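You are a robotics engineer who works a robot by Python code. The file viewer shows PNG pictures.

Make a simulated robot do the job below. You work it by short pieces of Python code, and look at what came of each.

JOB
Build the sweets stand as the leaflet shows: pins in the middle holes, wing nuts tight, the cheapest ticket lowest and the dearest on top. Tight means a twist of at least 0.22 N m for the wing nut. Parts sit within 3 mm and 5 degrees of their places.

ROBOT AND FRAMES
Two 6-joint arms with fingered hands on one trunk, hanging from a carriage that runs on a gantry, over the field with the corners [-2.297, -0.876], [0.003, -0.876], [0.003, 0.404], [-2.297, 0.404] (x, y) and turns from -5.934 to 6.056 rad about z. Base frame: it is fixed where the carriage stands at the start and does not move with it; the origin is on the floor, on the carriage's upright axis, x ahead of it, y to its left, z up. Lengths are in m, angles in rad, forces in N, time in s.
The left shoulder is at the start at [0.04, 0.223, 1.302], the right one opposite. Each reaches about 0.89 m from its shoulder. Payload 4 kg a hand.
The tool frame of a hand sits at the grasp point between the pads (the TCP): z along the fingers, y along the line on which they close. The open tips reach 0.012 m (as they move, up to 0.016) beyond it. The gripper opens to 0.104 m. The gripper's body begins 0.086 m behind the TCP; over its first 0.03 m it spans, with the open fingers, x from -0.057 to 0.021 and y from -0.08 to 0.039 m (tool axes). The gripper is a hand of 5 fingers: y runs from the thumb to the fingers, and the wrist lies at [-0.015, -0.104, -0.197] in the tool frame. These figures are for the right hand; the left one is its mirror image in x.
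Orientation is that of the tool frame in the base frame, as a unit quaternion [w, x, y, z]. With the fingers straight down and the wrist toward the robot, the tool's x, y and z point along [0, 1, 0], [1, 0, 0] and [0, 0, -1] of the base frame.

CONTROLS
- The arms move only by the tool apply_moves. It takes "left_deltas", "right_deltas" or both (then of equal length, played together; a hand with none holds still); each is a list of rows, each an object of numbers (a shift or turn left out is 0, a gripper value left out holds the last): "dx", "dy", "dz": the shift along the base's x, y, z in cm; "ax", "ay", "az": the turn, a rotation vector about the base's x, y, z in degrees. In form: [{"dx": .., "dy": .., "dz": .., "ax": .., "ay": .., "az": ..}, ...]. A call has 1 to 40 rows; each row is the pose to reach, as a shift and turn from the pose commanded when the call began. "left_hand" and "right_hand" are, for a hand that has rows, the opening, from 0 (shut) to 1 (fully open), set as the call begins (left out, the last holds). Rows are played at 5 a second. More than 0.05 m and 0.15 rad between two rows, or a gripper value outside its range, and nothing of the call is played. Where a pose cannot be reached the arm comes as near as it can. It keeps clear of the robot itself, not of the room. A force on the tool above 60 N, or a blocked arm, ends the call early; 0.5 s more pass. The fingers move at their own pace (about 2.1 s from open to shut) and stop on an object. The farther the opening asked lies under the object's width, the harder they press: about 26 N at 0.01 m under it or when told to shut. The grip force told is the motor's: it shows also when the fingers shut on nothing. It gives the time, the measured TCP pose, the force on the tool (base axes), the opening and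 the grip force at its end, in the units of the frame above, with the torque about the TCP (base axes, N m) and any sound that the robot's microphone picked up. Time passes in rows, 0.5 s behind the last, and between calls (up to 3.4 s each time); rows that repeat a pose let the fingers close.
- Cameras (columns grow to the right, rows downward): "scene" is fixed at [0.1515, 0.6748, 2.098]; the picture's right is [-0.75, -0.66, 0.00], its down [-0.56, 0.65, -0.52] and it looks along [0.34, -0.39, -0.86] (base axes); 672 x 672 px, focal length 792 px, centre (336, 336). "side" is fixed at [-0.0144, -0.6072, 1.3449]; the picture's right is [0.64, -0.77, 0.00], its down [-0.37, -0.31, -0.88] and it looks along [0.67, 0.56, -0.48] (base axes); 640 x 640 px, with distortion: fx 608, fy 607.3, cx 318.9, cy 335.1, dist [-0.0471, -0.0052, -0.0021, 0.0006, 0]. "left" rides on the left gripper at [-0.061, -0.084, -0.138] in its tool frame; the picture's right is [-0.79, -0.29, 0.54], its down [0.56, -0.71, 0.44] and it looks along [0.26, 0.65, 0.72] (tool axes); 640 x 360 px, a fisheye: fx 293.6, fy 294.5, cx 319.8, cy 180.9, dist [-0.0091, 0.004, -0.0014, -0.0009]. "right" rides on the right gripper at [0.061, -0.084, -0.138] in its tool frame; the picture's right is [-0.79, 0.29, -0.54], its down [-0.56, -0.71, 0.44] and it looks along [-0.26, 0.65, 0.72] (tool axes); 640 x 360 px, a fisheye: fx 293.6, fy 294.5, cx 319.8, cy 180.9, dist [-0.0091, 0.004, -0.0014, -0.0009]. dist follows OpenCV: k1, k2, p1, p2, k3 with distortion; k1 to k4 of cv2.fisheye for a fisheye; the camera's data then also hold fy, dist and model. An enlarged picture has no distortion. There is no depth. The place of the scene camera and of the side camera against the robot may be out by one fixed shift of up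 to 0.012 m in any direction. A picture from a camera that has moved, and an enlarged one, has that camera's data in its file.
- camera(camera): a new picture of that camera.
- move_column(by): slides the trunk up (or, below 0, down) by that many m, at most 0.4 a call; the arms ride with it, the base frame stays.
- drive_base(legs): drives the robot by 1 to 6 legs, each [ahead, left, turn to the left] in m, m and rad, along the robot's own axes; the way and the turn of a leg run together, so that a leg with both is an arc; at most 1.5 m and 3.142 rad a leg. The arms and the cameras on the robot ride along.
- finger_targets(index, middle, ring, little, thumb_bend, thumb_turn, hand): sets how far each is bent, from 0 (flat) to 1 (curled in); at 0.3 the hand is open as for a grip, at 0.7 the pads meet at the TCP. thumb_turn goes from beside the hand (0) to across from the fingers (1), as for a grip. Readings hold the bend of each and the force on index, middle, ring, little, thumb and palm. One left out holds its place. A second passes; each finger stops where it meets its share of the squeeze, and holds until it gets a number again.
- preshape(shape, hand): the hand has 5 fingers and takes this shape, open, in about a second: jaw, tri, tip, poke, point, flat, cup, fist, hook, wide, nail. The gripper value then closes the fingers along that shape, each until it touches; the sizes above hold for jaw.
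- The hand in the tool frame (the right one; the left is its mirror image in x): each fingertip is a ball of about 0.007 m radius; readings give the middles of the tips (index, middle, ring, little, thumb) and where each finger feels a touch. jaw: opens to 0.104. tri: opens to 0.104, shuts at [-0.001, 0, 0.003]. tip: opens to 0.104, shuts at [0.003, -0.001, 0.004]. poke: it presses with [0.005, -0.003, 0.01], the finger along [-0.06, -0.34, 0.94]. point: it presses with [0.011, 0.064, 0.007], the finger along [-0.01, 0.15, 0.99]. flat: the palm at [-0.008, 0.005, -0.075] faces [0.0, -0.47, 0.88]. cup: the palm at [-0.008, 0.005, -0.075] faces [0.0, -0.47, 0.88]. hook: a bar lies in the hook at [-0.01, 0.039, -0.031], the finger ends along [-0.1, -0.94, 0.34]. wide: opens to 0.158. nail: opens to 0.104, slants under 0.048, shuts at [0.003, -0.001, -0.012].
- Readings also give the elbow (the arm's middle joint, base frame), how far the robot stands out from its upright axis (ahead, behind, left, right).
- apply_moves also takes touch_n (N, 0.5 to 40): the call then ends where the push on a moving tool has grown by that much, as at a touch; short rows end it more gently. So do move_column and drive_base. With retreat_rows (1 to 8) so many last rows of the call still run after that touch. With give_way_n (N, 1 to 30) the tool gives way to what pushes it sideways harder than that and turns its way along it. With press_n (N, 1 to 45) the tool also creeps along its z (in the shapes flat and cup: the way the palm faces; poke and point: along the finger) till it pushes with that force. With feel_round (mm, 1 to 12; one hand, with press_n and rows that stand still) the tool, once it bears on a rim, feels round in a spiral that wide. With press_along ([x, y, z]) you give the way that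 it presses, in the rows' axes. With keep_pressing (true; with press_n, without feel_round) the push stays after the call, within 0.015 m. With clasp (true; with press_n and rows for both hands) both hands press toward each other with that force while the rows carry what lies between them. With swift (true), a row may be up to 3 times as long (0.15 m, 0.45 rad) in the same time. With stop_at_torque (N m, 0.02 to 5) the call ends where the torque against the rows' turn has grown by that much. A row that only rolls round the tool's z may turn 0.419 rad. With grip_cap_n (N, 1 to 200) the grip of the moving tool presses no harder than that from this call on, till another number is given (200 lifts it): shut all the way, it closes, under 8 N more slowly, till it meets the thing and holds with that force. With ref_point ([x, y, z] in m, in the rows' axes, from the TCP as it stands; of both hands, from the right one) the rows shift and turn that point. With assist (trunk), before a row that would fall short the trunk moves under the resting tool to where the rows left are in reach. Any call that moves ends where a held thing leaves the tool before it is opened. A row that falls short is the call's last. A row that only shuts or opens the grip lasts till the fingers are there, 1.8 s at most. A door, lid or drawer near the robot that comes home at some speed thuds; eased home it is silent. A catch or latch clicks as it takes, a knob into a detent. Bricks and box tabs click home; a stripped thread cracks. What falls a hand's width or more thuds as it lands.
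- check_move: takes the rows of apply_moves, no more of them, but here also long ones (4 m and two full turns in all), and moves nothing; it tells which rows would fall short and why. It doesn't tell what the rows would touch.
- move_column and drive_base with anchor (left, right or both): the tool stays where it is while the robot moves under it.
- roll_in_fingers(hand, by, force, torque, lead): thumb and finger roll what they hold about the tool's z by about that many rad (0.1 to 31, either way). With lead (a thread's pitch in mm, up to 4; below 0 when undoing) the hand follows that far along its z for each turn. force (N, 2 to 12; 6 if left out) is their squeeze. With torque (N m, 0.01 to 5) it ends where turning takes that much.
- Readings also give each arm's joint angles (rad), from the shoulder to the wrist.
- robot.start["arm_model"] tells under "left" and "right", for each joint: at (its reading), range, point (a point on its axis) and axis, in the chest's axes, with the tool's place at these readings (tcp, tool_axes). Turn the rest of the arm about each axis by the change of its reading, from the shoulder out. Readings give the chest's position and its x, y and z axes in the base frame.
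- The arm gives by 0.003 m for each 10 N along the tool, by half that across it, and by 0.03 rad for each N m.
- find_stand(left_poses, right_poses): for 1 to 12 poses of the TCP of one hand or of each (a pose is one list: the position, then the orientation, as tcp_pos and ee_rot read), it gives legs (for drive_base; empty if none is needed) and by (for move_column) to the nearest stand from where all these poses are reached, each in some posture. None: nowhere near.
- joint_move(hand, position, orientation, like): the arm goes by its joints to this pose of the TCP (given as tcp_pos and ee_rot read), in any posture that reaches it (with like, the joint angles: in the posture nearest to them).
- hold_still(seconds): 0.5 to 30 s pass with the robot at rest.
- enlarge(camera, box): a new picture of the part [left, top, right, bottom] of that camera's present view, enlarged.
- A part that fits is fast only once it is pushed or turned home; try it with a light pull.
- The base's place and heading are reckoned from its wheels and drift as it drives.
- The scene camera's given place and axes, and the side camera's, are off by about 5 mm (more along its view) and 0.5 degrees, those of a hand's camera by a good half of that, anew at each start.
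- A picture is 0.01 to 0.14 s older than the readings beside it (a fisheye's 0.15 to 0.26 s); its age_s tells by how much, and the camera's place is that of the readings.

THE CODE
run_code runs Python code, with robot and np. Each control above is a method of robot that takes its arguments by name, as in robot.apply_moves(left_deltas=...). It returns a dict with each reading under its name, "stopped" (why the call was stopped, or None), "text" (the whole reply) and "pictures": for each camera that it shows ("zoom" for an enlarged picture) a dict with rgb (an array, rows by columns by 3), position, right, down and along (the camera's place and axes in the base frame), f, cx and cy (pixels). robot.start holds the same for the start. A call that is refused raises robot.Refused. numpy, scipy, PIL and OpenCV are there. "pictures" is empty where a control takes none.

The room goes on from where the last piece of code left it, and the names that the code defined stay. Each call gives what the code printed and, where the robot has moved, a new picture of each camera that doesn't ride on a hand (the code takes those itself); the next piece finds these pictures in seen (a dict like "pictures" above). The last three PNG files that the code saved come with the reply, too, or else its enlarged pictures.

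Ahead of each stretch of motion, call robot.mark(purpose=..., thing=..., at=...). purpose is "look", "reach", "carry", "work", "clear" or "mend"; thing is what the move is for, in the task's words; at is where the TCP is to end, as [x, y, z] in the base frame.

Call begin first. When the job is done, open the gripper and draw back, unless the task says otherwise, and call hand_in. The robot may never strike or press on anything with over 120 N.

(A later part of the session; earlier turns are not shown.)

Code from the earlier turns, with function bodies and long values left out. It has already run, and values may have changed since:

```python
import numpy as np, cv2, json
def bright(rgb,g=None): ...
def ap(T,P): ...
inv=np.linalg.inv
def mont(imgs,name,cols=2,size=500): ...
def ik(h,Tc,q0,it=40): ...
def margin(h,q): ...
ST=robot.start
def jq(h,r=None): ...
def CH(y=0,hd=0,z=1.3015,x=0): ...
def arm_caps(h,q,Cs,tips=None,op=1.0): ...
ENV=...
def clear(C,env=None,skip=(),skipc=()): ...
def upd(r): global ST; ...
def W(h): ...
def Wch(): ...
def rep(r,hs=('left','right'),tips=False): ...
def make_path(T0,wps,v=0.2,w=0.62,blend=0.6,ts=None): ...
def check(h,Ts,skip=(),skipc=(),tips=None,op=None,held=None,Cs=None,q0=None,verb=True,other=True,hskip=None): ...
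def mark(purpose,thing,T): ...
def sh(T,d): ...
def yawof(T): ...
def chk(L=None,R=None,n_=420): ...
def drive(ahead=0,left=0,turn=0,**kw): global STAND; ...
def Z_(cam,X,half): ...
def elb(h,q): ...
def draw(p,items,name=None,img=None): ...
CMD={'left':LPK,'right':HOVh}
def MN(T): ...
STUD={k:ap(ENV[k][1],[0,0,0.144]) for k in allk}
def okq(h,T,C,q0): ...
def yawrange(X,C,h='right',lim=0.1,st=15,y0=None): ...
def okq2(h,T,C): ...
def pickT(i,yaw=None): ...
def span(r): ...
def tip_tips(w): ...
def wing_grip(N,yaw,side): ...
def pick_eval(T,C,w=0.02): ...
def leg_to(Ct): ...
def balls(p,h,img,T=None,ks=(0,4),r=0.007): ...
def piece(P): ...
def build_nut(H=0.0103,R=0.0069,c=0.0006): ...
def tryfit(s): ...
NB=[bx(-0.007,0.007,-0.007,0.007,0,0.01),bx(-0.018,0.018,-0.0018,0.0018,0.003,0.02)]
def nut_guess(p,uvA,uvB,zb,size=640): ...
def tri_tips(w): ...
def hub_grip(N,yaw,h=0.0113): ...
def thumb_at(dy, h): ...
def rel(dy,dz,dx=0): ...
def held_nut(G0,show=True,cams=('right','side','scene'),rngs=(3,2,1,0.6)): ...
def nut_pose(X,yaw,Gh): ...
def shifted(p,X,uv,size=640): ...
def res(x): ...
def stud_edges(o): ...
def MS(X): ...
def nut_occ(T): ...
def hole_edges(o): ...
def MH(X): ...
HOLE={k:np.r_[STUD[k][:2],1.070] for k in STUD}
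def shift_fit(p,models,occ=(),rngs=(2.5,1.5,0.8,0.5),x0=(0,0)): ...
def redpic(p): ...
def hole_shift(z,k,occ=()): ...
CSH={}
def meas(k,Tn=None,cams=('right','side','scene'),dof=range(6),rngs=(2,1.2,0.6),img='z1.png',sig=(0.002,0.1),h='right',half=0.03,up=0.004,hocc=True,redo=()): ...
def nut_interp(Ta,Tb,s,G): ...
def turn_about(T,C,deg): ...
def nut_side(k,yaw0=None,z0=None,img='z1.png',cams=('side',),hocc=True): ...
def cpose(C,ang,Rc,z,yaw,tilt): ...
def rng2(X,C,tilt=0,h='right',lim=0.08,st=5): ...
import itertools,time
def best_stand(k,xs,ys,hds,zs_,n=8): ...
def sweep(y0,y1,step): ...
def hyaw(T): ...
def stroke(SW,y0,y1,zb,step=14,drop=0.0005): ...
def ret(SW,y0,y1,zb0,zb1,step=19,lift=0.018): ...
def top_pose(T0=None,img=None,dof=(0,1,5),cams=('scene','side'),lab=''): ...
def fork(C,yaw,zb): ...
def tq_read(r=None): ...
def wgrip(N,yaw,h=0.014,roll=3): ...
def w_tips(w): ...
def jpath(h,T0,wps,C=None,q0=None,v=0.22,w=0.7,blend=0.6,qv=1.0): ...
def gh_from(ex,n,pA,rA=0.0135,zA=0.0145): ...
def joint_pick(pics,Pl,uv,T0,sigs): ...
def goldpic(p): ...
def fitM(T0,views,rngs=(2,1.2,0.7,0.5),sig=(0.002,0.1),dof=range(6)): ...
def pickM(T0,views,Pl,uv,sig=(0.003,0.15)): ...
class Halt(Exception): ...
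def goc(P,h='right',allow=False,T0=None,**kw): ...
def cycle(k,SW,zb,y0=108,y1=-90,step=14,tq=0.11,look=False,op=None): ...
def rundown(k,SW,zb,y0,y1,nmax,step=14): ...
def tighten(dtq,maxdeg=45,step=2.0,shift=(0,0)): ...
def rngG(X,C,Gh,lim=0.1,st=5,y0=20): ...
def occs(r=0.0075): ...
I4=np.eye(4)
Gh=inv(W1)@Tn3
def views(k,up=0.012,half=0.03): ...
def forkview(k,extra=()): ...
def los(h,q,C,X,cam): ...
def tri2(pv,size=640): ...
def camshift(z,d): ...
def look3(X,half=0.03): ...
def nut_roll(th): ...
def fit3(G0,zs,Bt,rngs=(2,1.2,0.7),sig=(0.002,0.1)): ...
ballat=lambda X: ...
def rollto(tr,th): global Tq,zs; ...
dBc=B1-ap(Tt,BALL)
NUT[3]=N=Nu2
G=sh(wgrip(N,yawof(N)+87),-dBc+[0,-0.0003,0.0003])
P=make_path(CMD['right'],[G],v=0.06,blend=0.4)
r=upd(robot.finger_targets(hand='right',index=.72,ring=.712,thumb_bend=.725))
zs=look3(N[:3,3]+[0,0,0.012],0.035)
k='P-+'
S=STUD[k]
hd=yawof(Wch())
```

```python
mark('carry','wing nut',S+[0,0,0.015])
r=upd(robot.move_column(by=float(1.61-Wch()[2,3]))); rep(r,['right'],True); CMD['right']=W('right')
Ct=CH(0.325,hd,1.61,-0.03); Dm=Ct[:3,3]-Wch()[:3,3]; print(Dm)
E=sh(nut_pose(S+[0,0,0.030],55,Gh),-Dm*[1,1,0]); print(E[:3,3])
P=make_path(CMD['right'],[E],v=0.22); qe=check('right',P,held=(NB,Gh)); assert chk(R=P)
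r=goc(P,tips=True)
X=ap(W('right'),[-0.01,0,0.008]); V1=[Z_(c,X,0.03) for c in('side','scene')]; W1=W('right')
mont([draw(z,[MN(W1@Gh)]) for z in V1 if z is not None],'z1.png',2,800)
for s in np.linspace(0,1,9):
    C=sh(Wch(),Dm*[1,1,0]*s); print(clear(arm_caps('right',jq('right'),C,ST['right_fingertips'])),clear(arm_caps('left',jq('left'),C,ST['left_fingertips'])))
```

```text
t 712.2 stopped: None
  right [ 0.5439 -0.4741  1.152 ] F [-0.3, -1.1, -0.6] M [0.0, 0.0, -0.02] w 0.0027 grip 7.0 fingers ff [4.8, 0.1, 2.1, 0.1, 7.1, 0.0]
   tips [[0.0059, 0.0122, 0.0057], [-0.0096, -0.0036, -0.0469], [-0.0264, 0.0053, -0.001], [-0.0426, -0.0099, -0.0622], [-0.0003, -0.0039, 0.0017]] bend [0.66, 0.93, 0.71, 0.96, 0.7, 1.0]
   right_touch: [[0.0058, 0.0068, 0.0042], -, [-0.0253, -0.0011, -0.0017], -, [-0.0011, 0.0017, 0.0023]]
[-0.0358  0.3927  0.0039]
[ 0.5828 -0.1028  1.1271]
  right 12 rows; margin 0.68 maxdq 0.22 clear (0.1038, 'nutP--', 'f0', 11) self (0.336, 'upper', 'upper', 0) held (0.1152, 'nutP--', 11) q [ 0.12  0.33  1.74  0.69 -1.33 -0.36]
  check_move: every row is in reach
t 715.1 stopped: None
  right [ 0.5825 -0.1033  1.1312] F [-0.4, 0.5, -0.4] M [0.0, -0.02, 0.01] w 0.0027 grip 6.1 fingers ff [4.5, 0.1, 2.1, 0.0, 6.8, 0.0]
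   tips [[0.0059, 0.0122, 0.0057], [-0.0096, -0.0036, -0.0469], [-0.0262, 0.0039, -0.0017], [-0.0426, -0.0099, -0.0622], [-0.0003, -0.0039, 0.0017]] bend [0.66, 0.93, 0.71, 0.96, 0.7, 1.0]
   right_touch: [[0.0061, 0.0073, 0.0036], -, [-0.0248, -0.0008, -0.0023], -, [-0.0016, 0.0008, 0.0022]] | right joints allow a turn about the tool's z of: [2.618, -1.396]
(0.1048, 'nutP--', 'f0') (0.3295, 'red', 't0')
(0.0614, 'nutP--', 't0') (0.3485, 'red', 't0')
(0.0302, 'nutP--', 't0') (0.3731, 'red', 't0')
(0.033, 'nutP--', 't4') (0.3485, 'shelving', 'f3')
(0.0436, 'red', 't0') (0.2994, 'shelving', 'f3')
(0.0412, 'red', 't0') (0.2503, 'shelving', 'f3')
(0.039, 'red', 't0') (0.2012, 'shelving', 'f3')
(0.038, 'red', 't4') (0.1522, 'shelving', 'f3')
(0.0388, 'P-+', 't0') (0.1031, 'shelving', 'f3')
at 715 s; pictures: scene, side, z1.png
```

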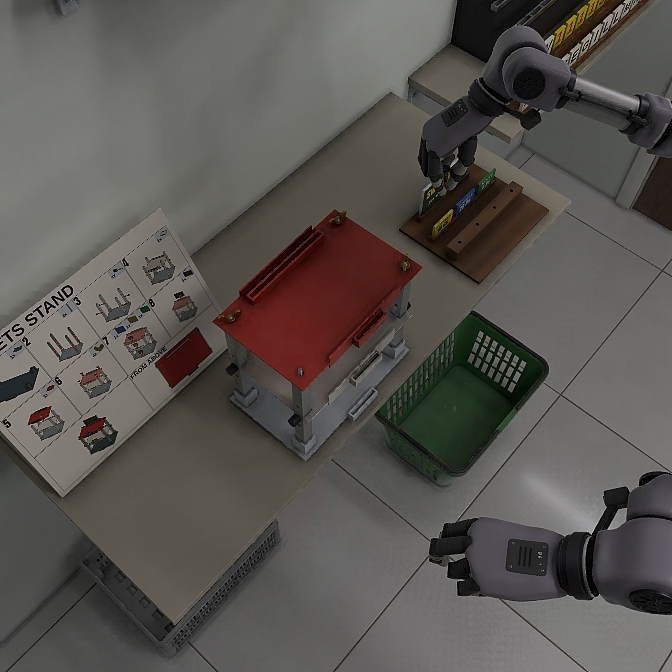

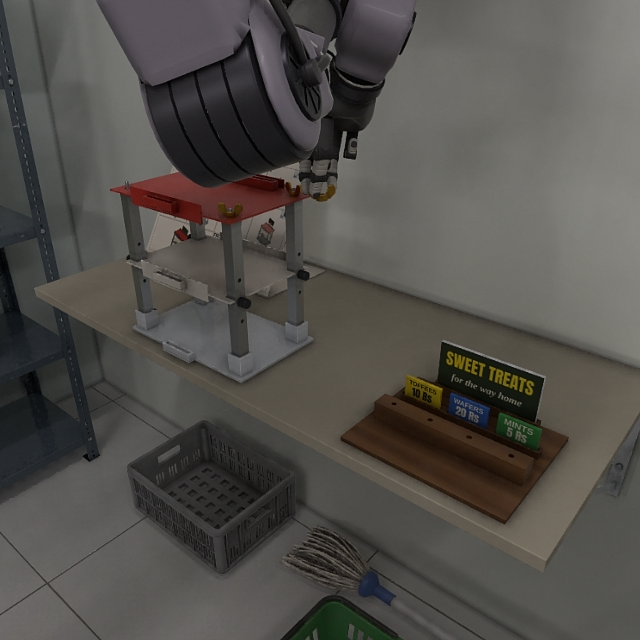

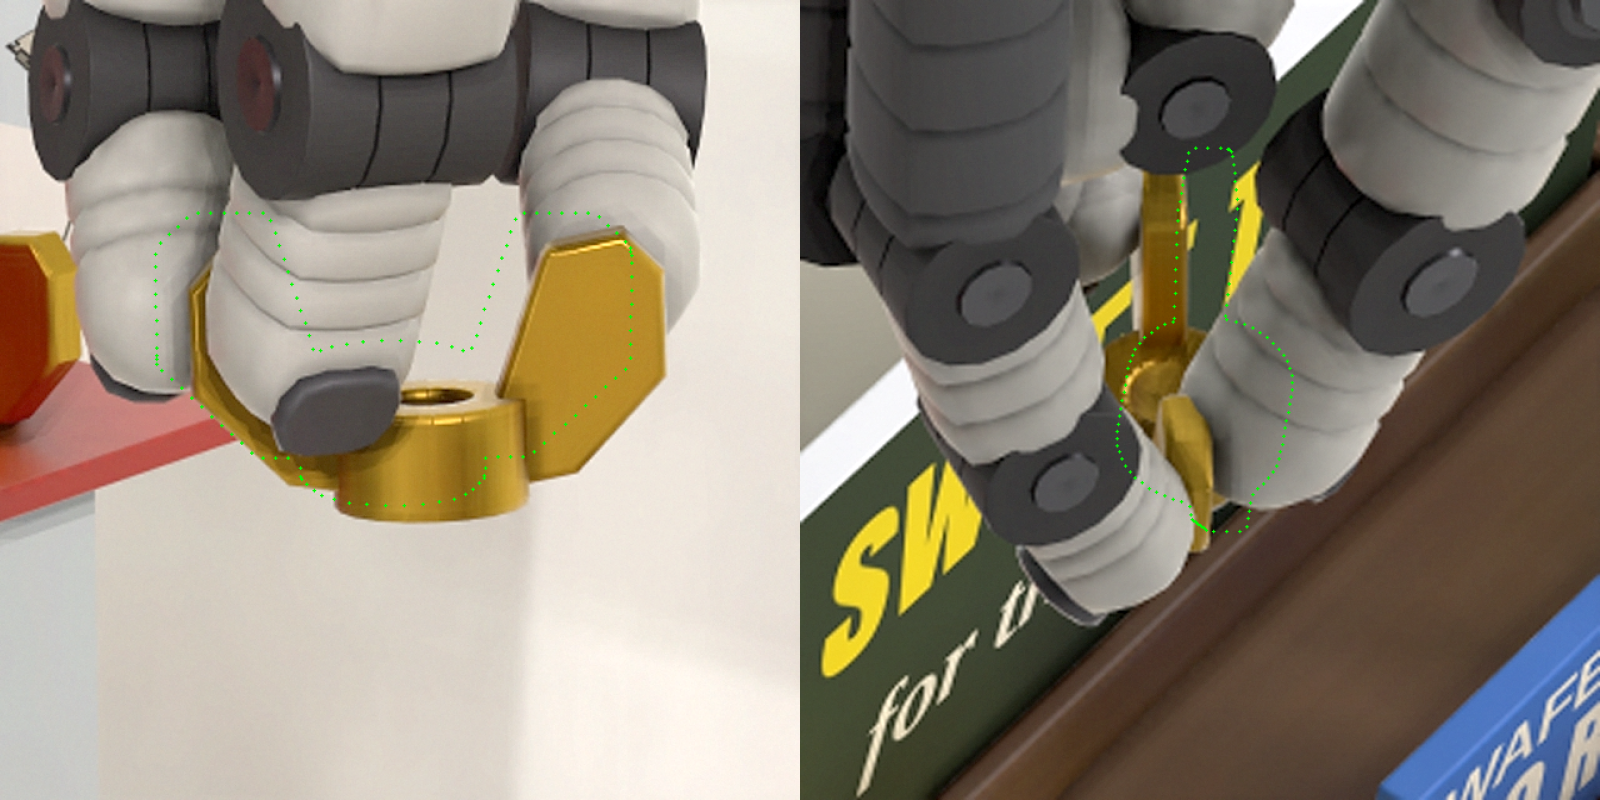

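```python
Pl=[[(-.0093,.0016,.02),(-.0151,.0016,.02),(-.0178,.0016,.0175),(-.0178,.0016,.0094),(-.0103,.0016,.0024),(0,0,.0091),(.0178,.0016,.0175),(.0178,.0016,.0094),(.0103,.0016,.0024)],
    [(.0093,0,.02),(-.0055,0,.0091),(-.0093,0,.02),(.0178,.0016,.0094)]]
uv=[[(439,206),(502,193),(529,218),(532,301),(463,378),(347,317),(158,234),(160,314),(237,387)],[(301,319),(292,270),(290,178),(326,438)]]
Ta,ims=pickM(W1@Gh,[(V1[0],I4,0.0005),(V1[1],I4,0.001)],Pl,uv,sig=(0.003,0.2)); print(inv(W1)@Ta)
Tb,ims2,_=fitM(Ta,[(V1[0],I4,0.0005,occs()),(V1[1],I4,0.001,occs(0.006))],rngs=(1.0,0.7,0.5),sig=(0.001,0.06)); print(inv(W1)@Tb)
V3=[Z_(c,S,0.025) for c in('side','scene')]
mont(ims2+[draw(z,[MS(S),MH(HOLE[k])]) for z in V3],'z1.png',2,640)
```

```text
res [ 0.8 -3.9  0.4 -0.4  1.1 -0.   0.8  1.4 -2.   1.7 -0.4 -1.3 -1.2 -0.6 -0.8  1.9  0.9  1.5  0.7 -1.7  0.   0.8 -0.2 -0.2 -0.7  0.8] shifts [ 0.3 -0.1  0.1 -1.   0.5 -0.8]
[[ 0.9595  0.245   0.139  -0.0146]
 [ 0.2342 -0.968   0.0897  0.0015]
 [ 0.1565 -0.0535 -0.9862  0.0169]
 [ 0.      0.      0.      1.    ]]
  fitM d [ 0.1 -0.1  0. ] [-3.5  1.6 -7.2] shifts [ 0.1 -0.1  0.1 -0.3  0.3 -0.4] n [31, 17]
[[ 0.9188  0.3726  0.1303 -0.0147]
 [ 0.3524 -0.9229  0.155   0.0015]
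 [ 0.178  -0.0965 -0.9793  0.0168]
 [ 0.      0.      0.      1.    ]]
at 715 s; pictures: z1.png
```

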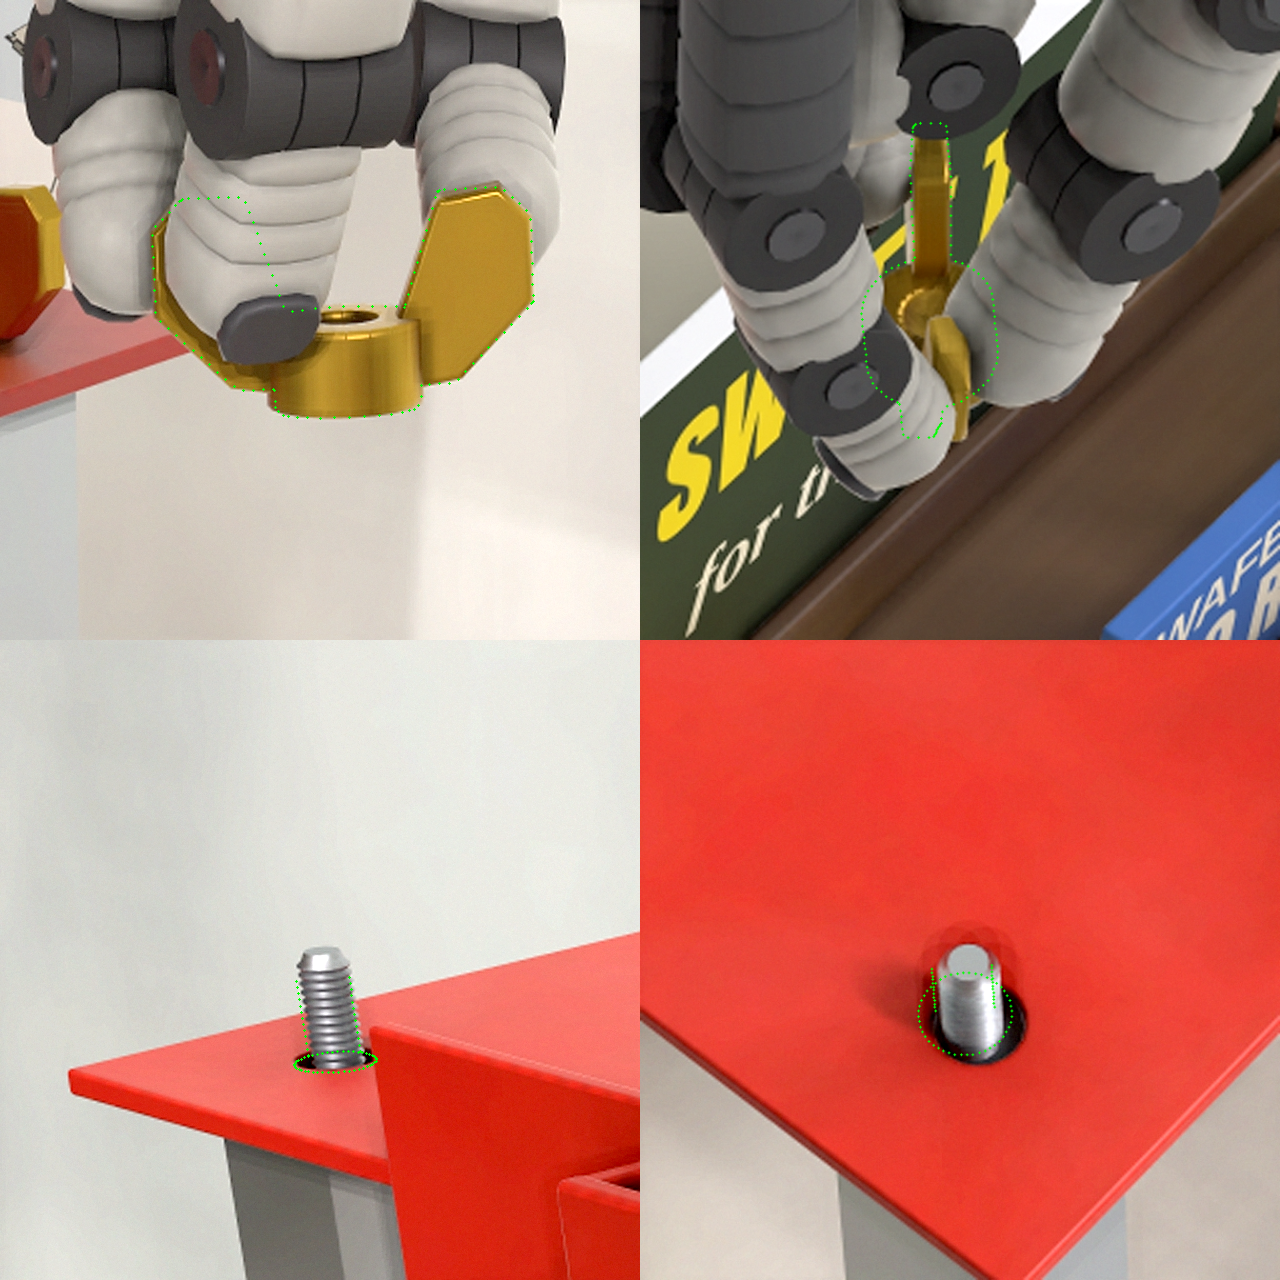

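```python
Gh=inv(W1)@Ta; Gh[:3,3]=[-0.012,0.0015,0.0158]
for c,z,uv in zip(('side','scene'),V3,((323,311),(328,322))):
    _,d=shifted(z,S,uv); CSH[c,k]=d; print(c,np.round(d*1000,2))
a,l,t=leg_to(Ct); mark('carry','wing nut',S+[0,0,0.015]); r=drive(float(a),float(l),0); rep(r,['right'],True); CMD['right']=W('right'); CMD['left']=W('left')
W4=W('right'); print((ap(W4,Gh[:3,3])-S)*1000)
print('hold range',rngG(S,Wch(),Gh),'fork',rng2(S+[0,0,.005],Wch()))
V4=views(k,up=0.022,half=0.04)
mont([draw(z,[MN(W4@Gh),MS(S)]) for z in V4],'z1.png',2,800)
```

```text
side [-0.56  0.08 -0.96]
scene [0.85 0.1  0.3 ]
t 717.7 stopped: None
  left [0.173  0.7719 1.1902] F [0.2, -0.2, 0.0] M [0.0, -0.03, -0.04] w 0.0306 grip 0.1 tri ff [0.0, 0.0, 0.1, 0.1, 0.0, 0.0]
  right [0.5463 0.2855 1.1304] F [0.3, 0.4, 0.3] M [-0.05, 0.01, -0.01] w 0.0027 grip 6.4 fingers ff [4.5, 0.0, 1.9, 0.0, 6.9, 0.0]
   right_touch: [[0.0055, 0.0063, 0.0043], -, [-0.0251, -0.0015, -0.0005], -, [-0.0021, 0.0011, 0.0018]]
  odo [-0.0342, 0.3187, 0.493] chest [-0.0339, 0.3187, 1.6085] yaw 28.27
t 717.7 stopped: None
  right [0.5463 0.2855 1.1304] F [0.3, 0.4, 0.3] M [-0.05, 0.01, -0.01] w 0.0027 grip 6.4 fingers ff [4.5, 0.0, 1.9, 0.0, 6.9, 0.0]
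   tips [[0.0059, 0.0122, 0.0057], [-0.0096, -0.0036, -0.0469], [-0.0262, 0.0039, -0.0017], [-0.0426, -0.0099, -0.0622], [-0.0003, -0.0039, 0.0017]] bend [0.66, 0.93, 0.71, 0.96, 0.7, 1.0]
   right_touch: [[0.0055, 0.0063, 0.0043], -, [-0.0251, -0.0015, -0.0005], -, [-0.0021, 0.0011, 0.0018]]
[ 1.014  -3.8143 31.4873]
hold range (-30, 130) fork (-115, 150)
at 718 s; pictures: scene, side, z1.png
```

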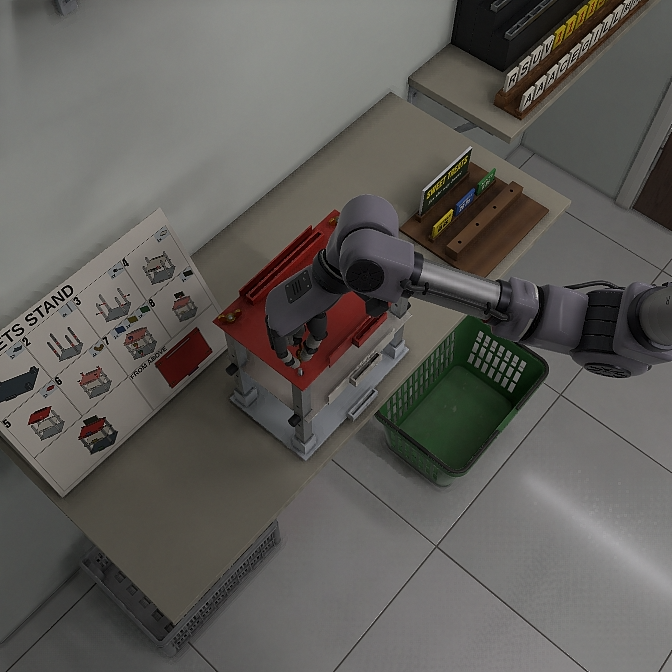

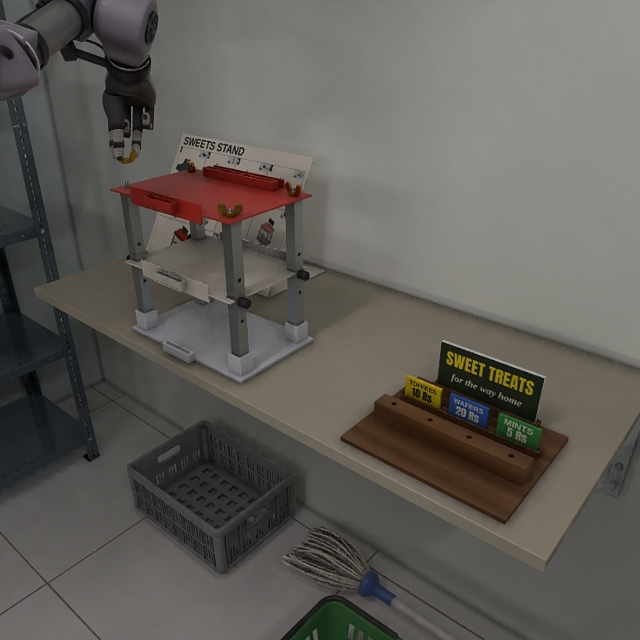

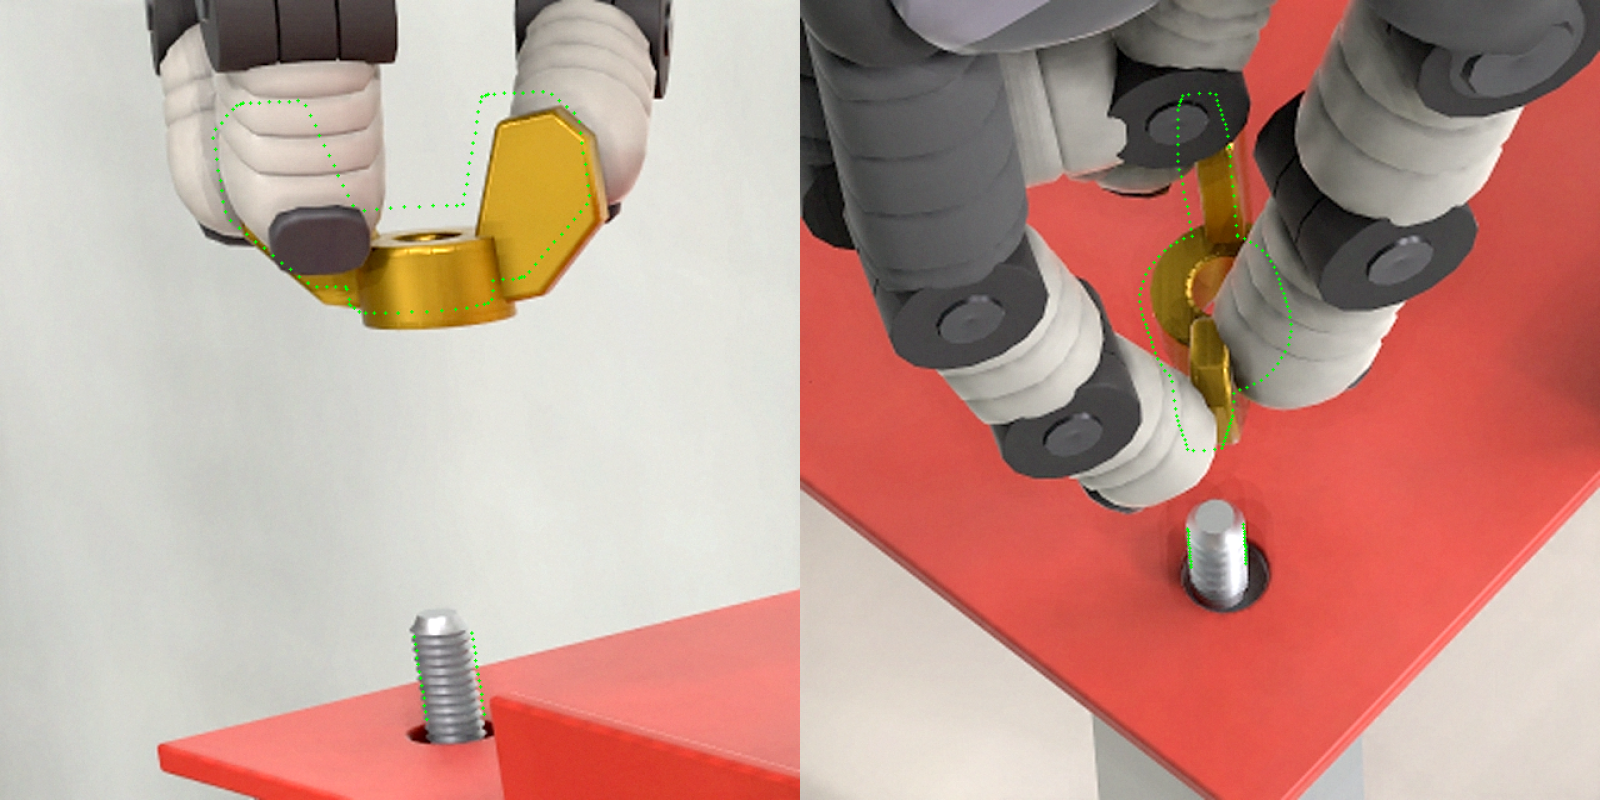

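```python
Pl=[[(-.0151,.0016,.02),(-.0178,.0016,.0175),(-.0178,.0016,.0094),(-.0103,.0016,.0024),(0,0,.0091),(.0103,.0016,.0024)],
    [(.0093,0,.02),(-.0055,0,.0091),(-.0093,0,.02),(.0178,.0016,.0094)]]
uv=[np.array([(560,113),(594,141),(604,218),(544,292),(425,238),(326,305)])/1.25,np.array([(405,321),(425,240),(418,165),(437,440)])/1.25]
Ta,ims=pickM(W4@Gh,[(V4[0],I4,0.0002),(V4[1],I4,0.0002)],Pl,uv,sig=(0.004,0.03)); print((Ta[:3,3]-S)*1000,Ta[:3,2]); Gh4=inv(W4)@Ta; print(Gh4)
mont(ims,'z1.png',2,800)
q=jq('right')
for y in range(60,-110,-10):
    q,ok=ik('right',inv(Wch())@nut_pose(S-[0,0,0.008],y,Gh4),q,60); print(y,ok,np.round(q,2),round(margin('right',q),2),round(elb('right',q),3))
```

```text
res [-0.6  0.2 -1.4 -0.6 -0.7  1.3 -1.8  1.7  0.8 -1.6  1.5  0.6  0.7 -0.3  0.1 -0.4 -2.1 -3.2  0.3  1.4] shifts [ 0.2 -0.1  0.1 -0.2  0.1 -0.1]
[ 1.2258 -6.1011 29.6236] [0.0583 0.0997 0.9933]
[[ 0.9602  0.2379  0.1464 -0.0137]
 [ 0.2283 -0.9703  0.0797 -0.0002]
 [ 0.161  -0.0431 -0.986   0.0175]
 [ 0.      0.      0.      1.    ]]
60 True [ 0.08  0.35  1.64  0.85 -1.16 -0.55] 0.76 0.342
50 True [ 0.04  0.31  1.69  0.7  -1.09 -0.36] 0.71 0.328
40 True [ 0.    0.25  1.73  0.52 -1.03 -0.17] 0.66 0.309
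30 True [-0.02  0.19  1.74  0.33 -0.99  0.02] 0.59 0.287
20 True [-0.02  0.12  1.73  0.13 -0.97  0.21] 0.52 0.263
10 True [-0.02  0.05  1.71 -0.08 -0.96  0.41] 0.45 0.24
0 True [-0.01 -0.01  1.67 -0.27 -0.96  0.61] 0.39 0.22
-10 True [ 0.01 -0.06  1.62 -0.45 -0.99  0.82] 0.34 0.203
-20 True [ 0.04 -0.1   1.56 -0.61 -1.04  1.02] 0.3 0.189
-30 True [ 0.08 -0.13  1.5  -0.73 -1.12  1.21] 0.27 0.178
-40 True [ 0.13 -0.15  1.42 -0.82 -1.21  1.39] 0.25 0.175
-50 True [ 0.18 -0.17  1.34 -0.88 -1.31  1.56] 0.24 0.177
-60 True [ 0.24 -0.17  1.25 -0.91 -1.42  1.73] 0.23 0.182
-70 True [ 0.31 -0.17  1.16 -0.9  -1.53  1.88] 0.23 0.19
-80 True [ 0.38 -0.17  1.06 -0.87 -1.63  2.04] 0.24 0.199
-90 True [ 0.46 -0.15  0.95 -0.82 -1.72  2.2 ] 0.25 0.211
-100 True [ 0.53 -0.14  0.84 -0.73 -1.8   2.37] 0.21 0.224
at 718 s; pictures: z1.png
```

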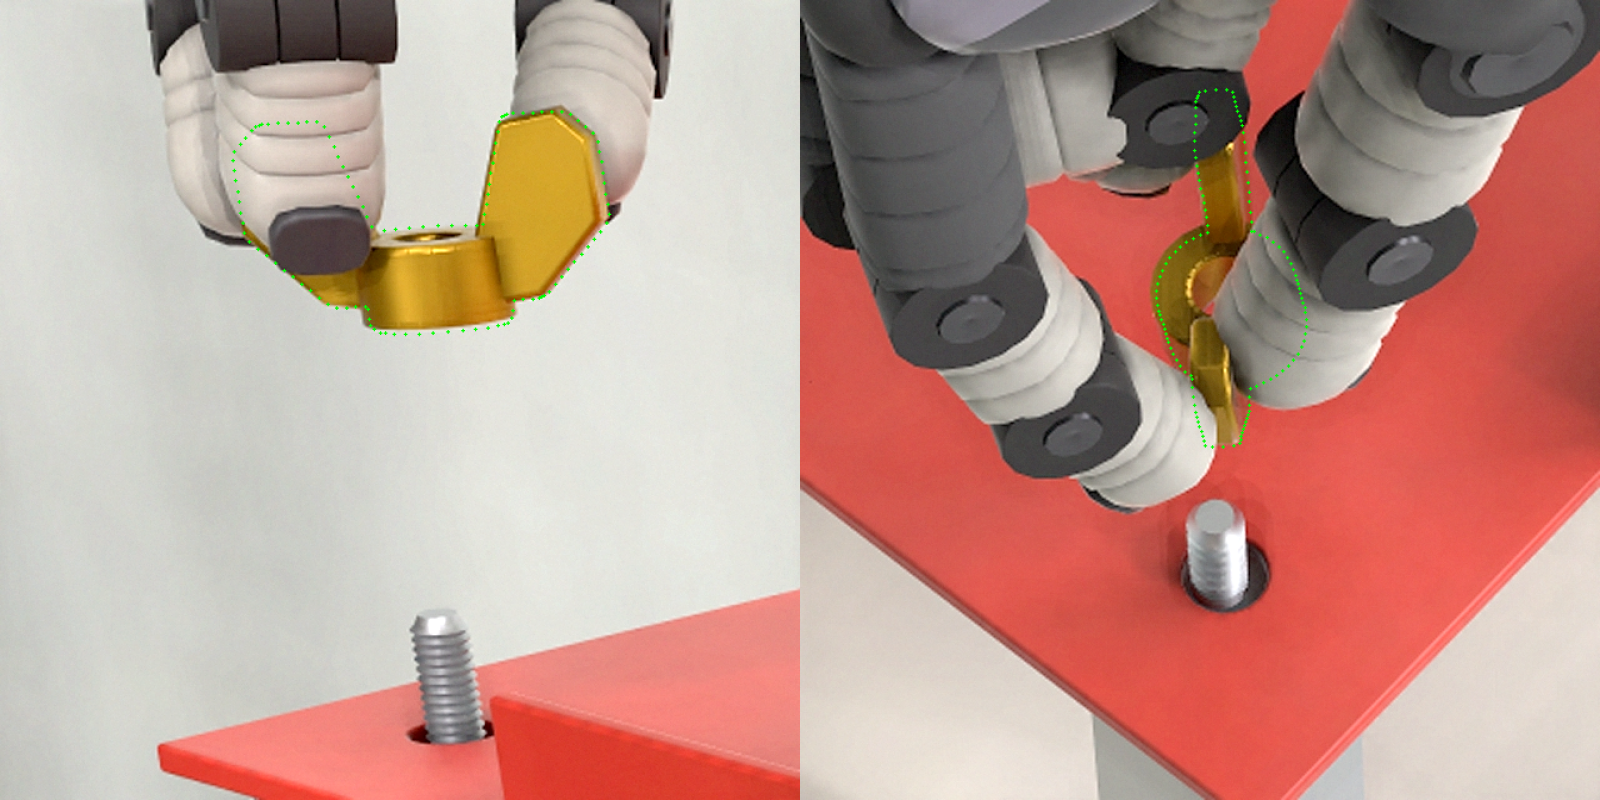

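```python
Gh=Gh4; Hh=nut_pose(S+[0,0,0.006],55,Gh); T0=W('right')
P=make_path(T0,[Hh],v=0.06,blend=0.4); check('right',P,held=(NB,Gh))
mark('carry','wing nut',nut_pose(S-[0,0,0.008],55,Gh)); r=goc(P,T0=T0,tips=True)
V5=views(k,up=0.01); W5=CMD['right']
mont([draw(z,[MN(W5@Gh),MS(S)]) for z in V5],'z1.png',2,800)
```

```text
right 5 rows; margin 0.69 maxdq 0.06 clear (0.0174, 'P-+', 't4', 4) self (0.336, 'upper', 'upper', 0) held (0.007, 'P-+', 4) q [ 0.05  0.35  1.71  0.78 -1.15 -0.42]
t 719.1 stopped: None
  right [0.5448 0.2877 1.1079] F [1.0, 0.4, -0.3] M [0.02, 0.01, -0.05] w 0.0027 grip 6.3 fingers ff [4.6, 0.0, 2.0, 0.0, 6.7, 0.1]
   tips [[0.0059, 0.0122, 0.0057], [-0.0096, -0.0036, -0.0469], [-0.0262, 0.0039, -0.0017], [-0.0426, -0.0099, -0.0622], [-0.0003, -0.0039, 0.0017]] bend [0.66, 0.93, 0.71, 0.96, 0.7, 1.0]
   right_touch: [[0.0058, 0.0066, 0.0048], -, [-0.025, -0.0006, -0.002], -, [-0.0019, 0.0019, 0.0013]] | right joints allow a turn about the tool's z of: [2.793, -1.571]
at 719 s; pictures: scene, side, z1.png
```

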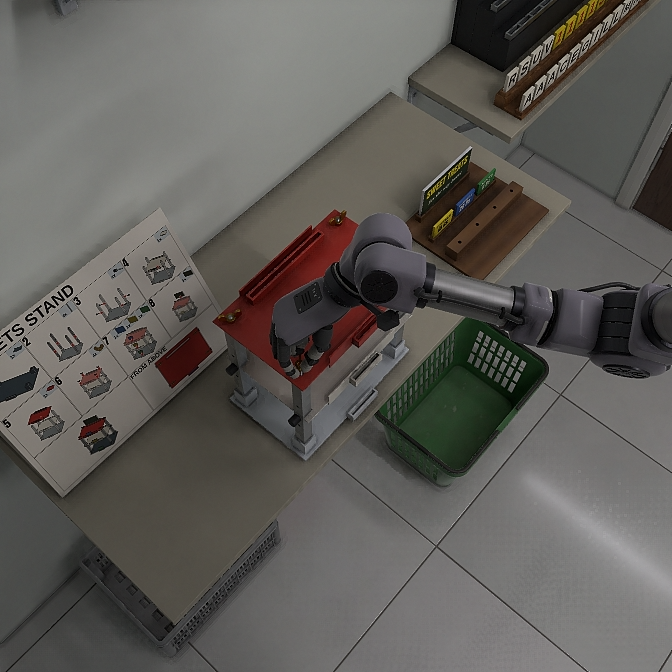

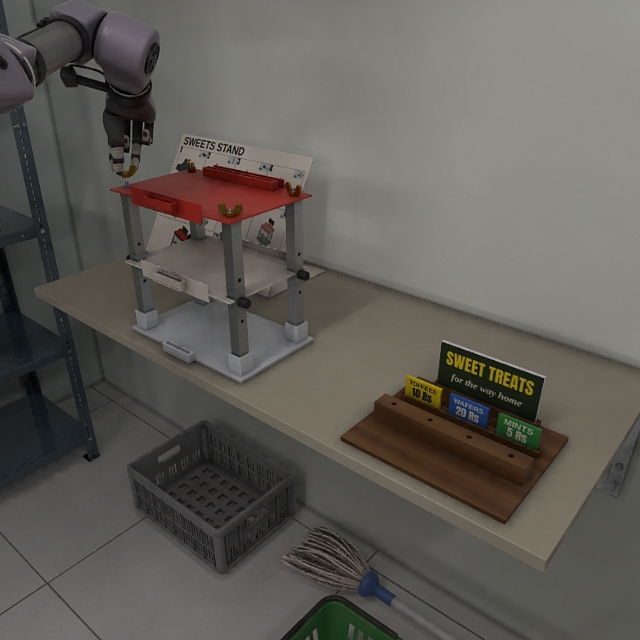

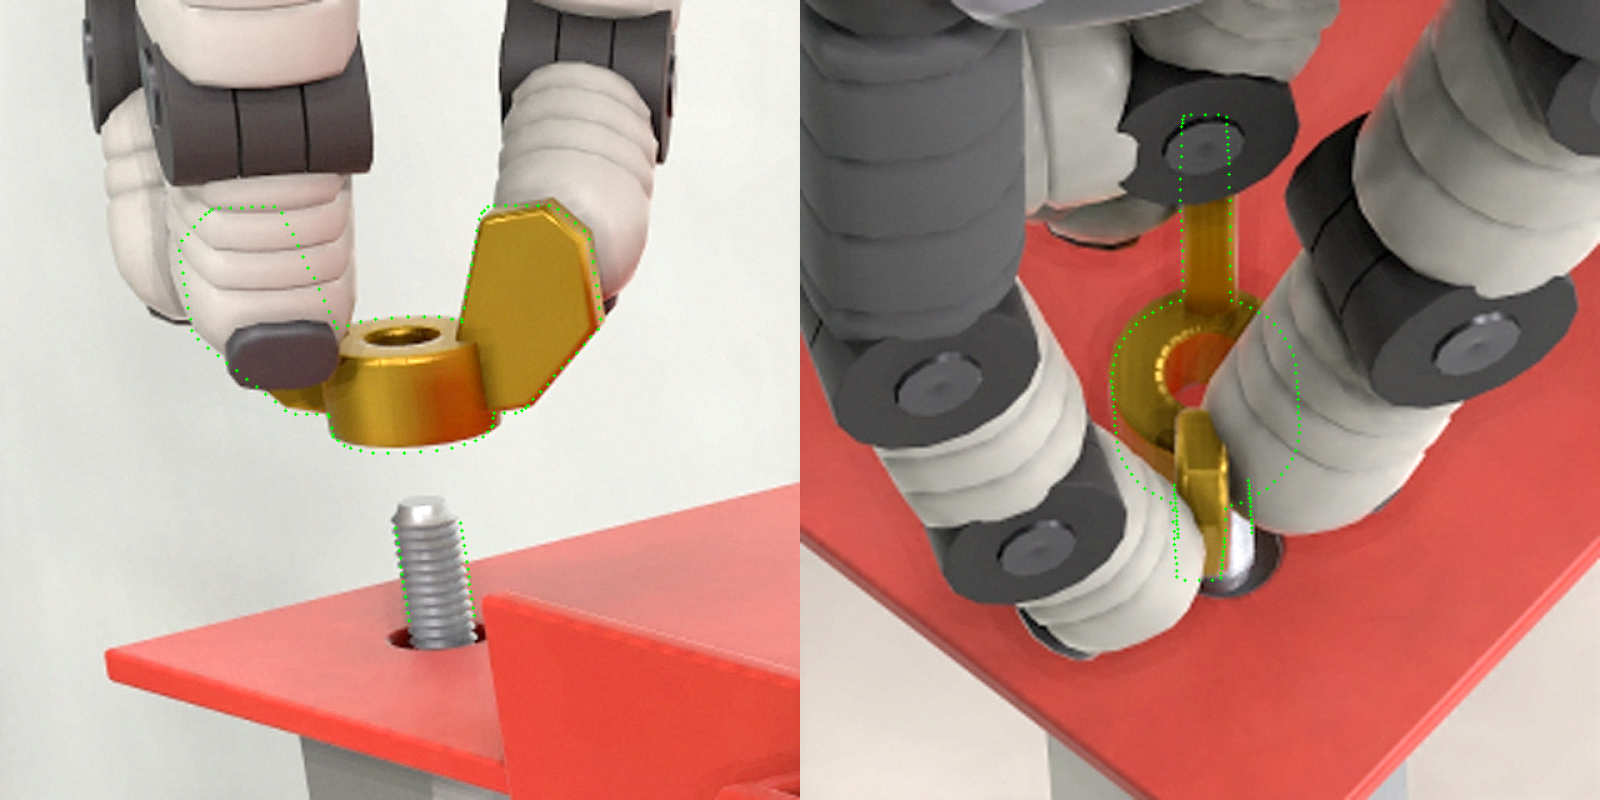

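```python
T0=CMD['right']; d=np.array([-0.0002,0.0002,0])
P=[sh(T0,d+[0,0,-z]) for z in (0.002,0.0045,0.007,0.009,0.011,0.013,0.0145,0.0155)]
mark('carry','wing nut',P[-1]); r=goc(P,allow=True,touch_n=2.5,tips=True)
V6=views(k,up=0.004); Tp=CMD['right']@Gh; print('nut bottom - plate',(Tp[2,3]-1.070)*1000)
mont([draw(z,[MN(Tp),MS(S)]) for z in V6],'z1.png',2,800)
```

```text
t 721.4 stopped: stopped in row 8 (right hand): the force on the tool changed by as much as was asked; the commanded pose now lies on the row's line, as far along as the tool got
  right [0.544  0.2906 1.0915] F [1.0, -0.5, 0.2] M [-0.03, -0.02, -0.01] w 0.0029 grip 6.9 fingers ff [4.2, 0.0, 2.1, 0.0, 6.6, 0.0]
   tips [[0.0059, 0.0122, 0.0057], [-0.0096, -0.0036, -0.0469], [-0.0257, 0.0053, -0.0018], [-0.0426, -0.0099, -0.0622], [-0.0008, -0.0047, 0.0019]] bend [0.65, 0.93, 0.71, 0.96, 0.7, 1.0]
   right_touch: [[0.0066, 0.0065, 0.0038], -, [-0.0244, 0.0002, -0.0022], -, [-0.0019, 0.0014, 0.0015]] | right joints allow a turn about the tool's z of: [2.967, -2.269] | stopped in row 8 (right hand): the force on the tool changed by as much as was asked; the commanded pose now lies on the row's line, as far along as the tool got
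nut bottom - plate 2.1802233346541744
at 721 s; pictures: scene, side, z1.png
```

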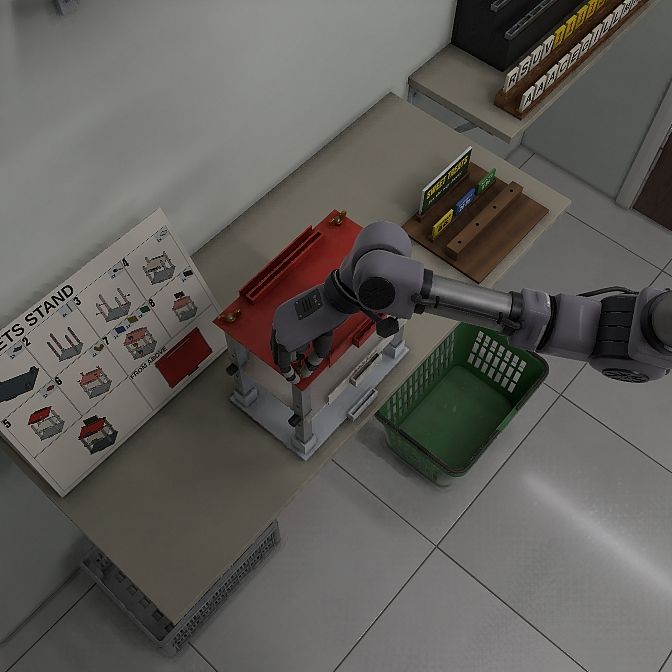

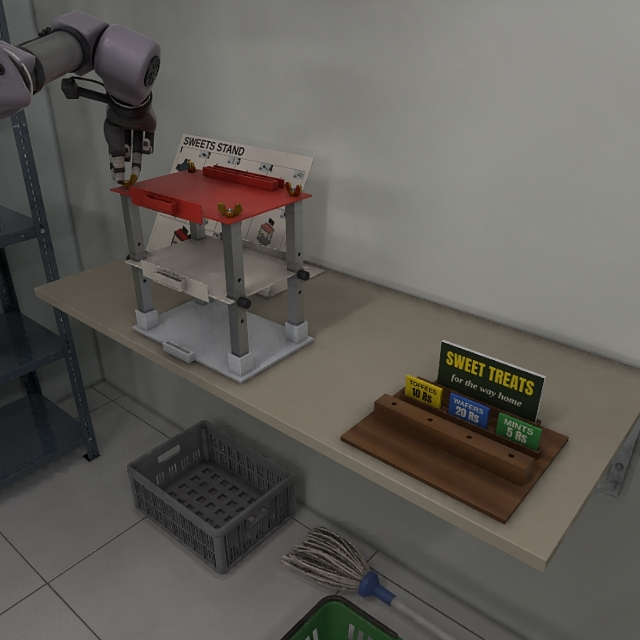

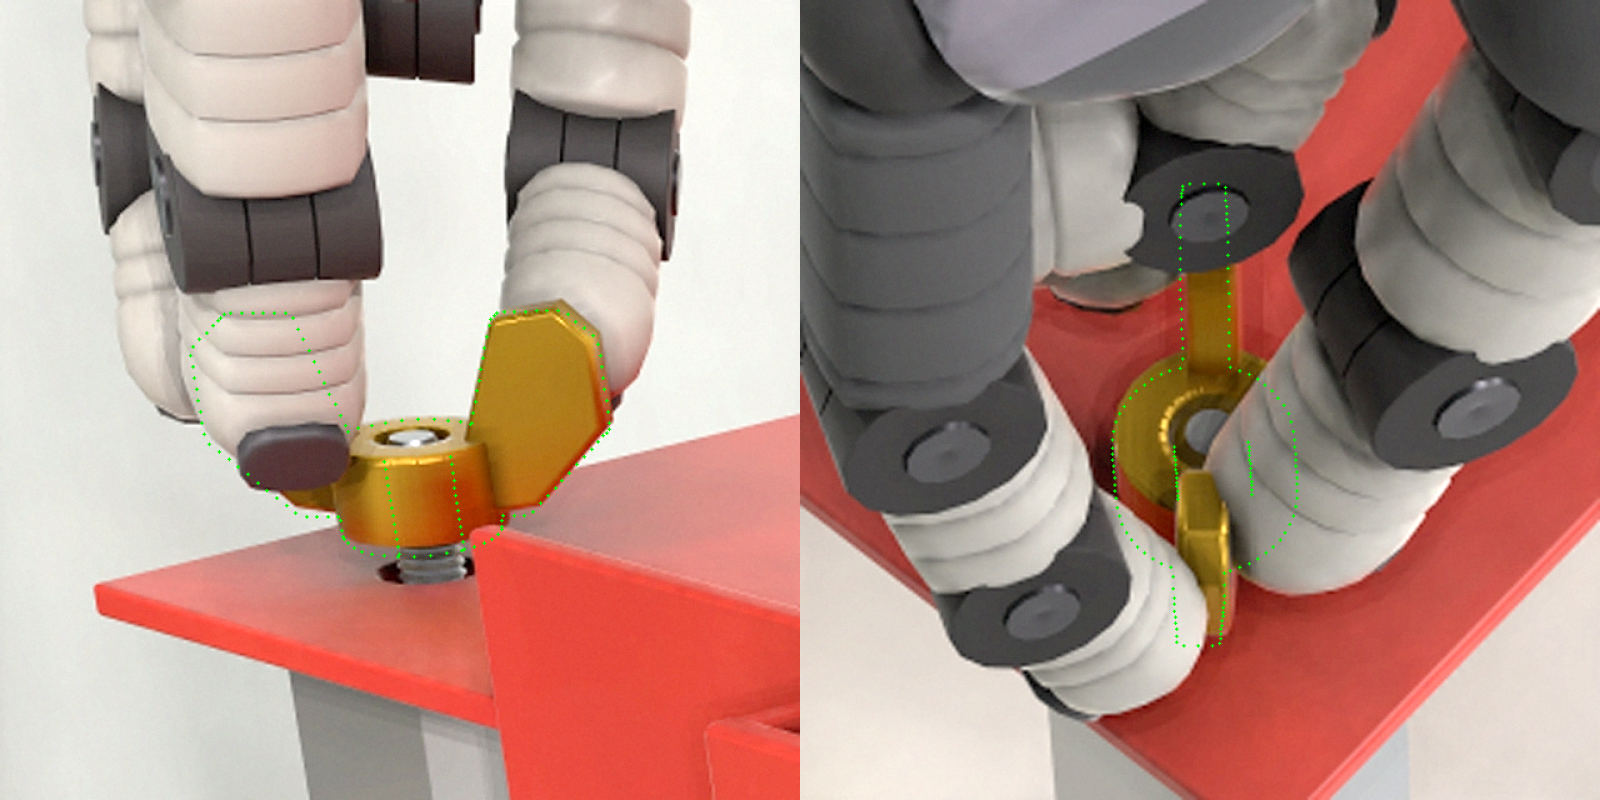

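```python
T0=CMD['right']; Cn=ap(T0,Gh[:3,3])
P=[turn_about(T0,Cn,a) for a in sweep(0,-140,8.3)]; print(len(P)); check('right',P,skip=('P-+',)); assert chk(R=P)
mark('work','wing nut',P[-1]); r=goc(P,allow=True,press_n=2,press_along=[0,0,-1],tips=True)
print(hyaw(W('right')),np.round((ap(W('right'),Gh[:3,3])-S)*1000,1))
V6=views(k,up=0.004); Tp=W('right')@Gh
mont([draw(z,[MN(Tp),MS(S)]) for z in V6],'z1.png',2,800)
```

```text
18
  right 18 rows; margin 0.23 maxdq 0.17 clear (0.0108, 'red', 't0', 0) self (0.2971, 'elbow', 'wh', 15) held (9,) q [ 0.42 -0.16  1.   -0.85 -1.67  2.13]
  check_move: every row is in reach
t 725.3 stopped: None
  right [0.5656 0.2863 1.0921] F [-0.7, 0.7, 1.3] M [0.0, -0.03, 0.04] w 0.0028 grip 6.9 fingers ff [3.8, 0.0, 2.7, 0.0, 7.3, 0.0]
   tips [[0.0059, 0.0122, 0.0057], [-0.0096, -0.0036, -0.0469], [-0.0262, 0.0064, -0.0013], [-0.0426, -0.0099, -0.0622], [-0.0008, -0.0047, 0.0019]] bend [0.66, 0.93, 0.71, 0.96, 0.7, 1.0]
   right_touch: [[0.007, 0.0071, 0.0044], -, [-0.0245, 0.0011, -0.0023], -, [-0.0023, 0.0012, 0.0025]] | right joints allow a turn about the tool's z of: [0.873, -4.887]
-84.58974355932392 [ 0.9 -0.4 -8.7]
at 725 s; pictures: scene, side, z1.png
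```

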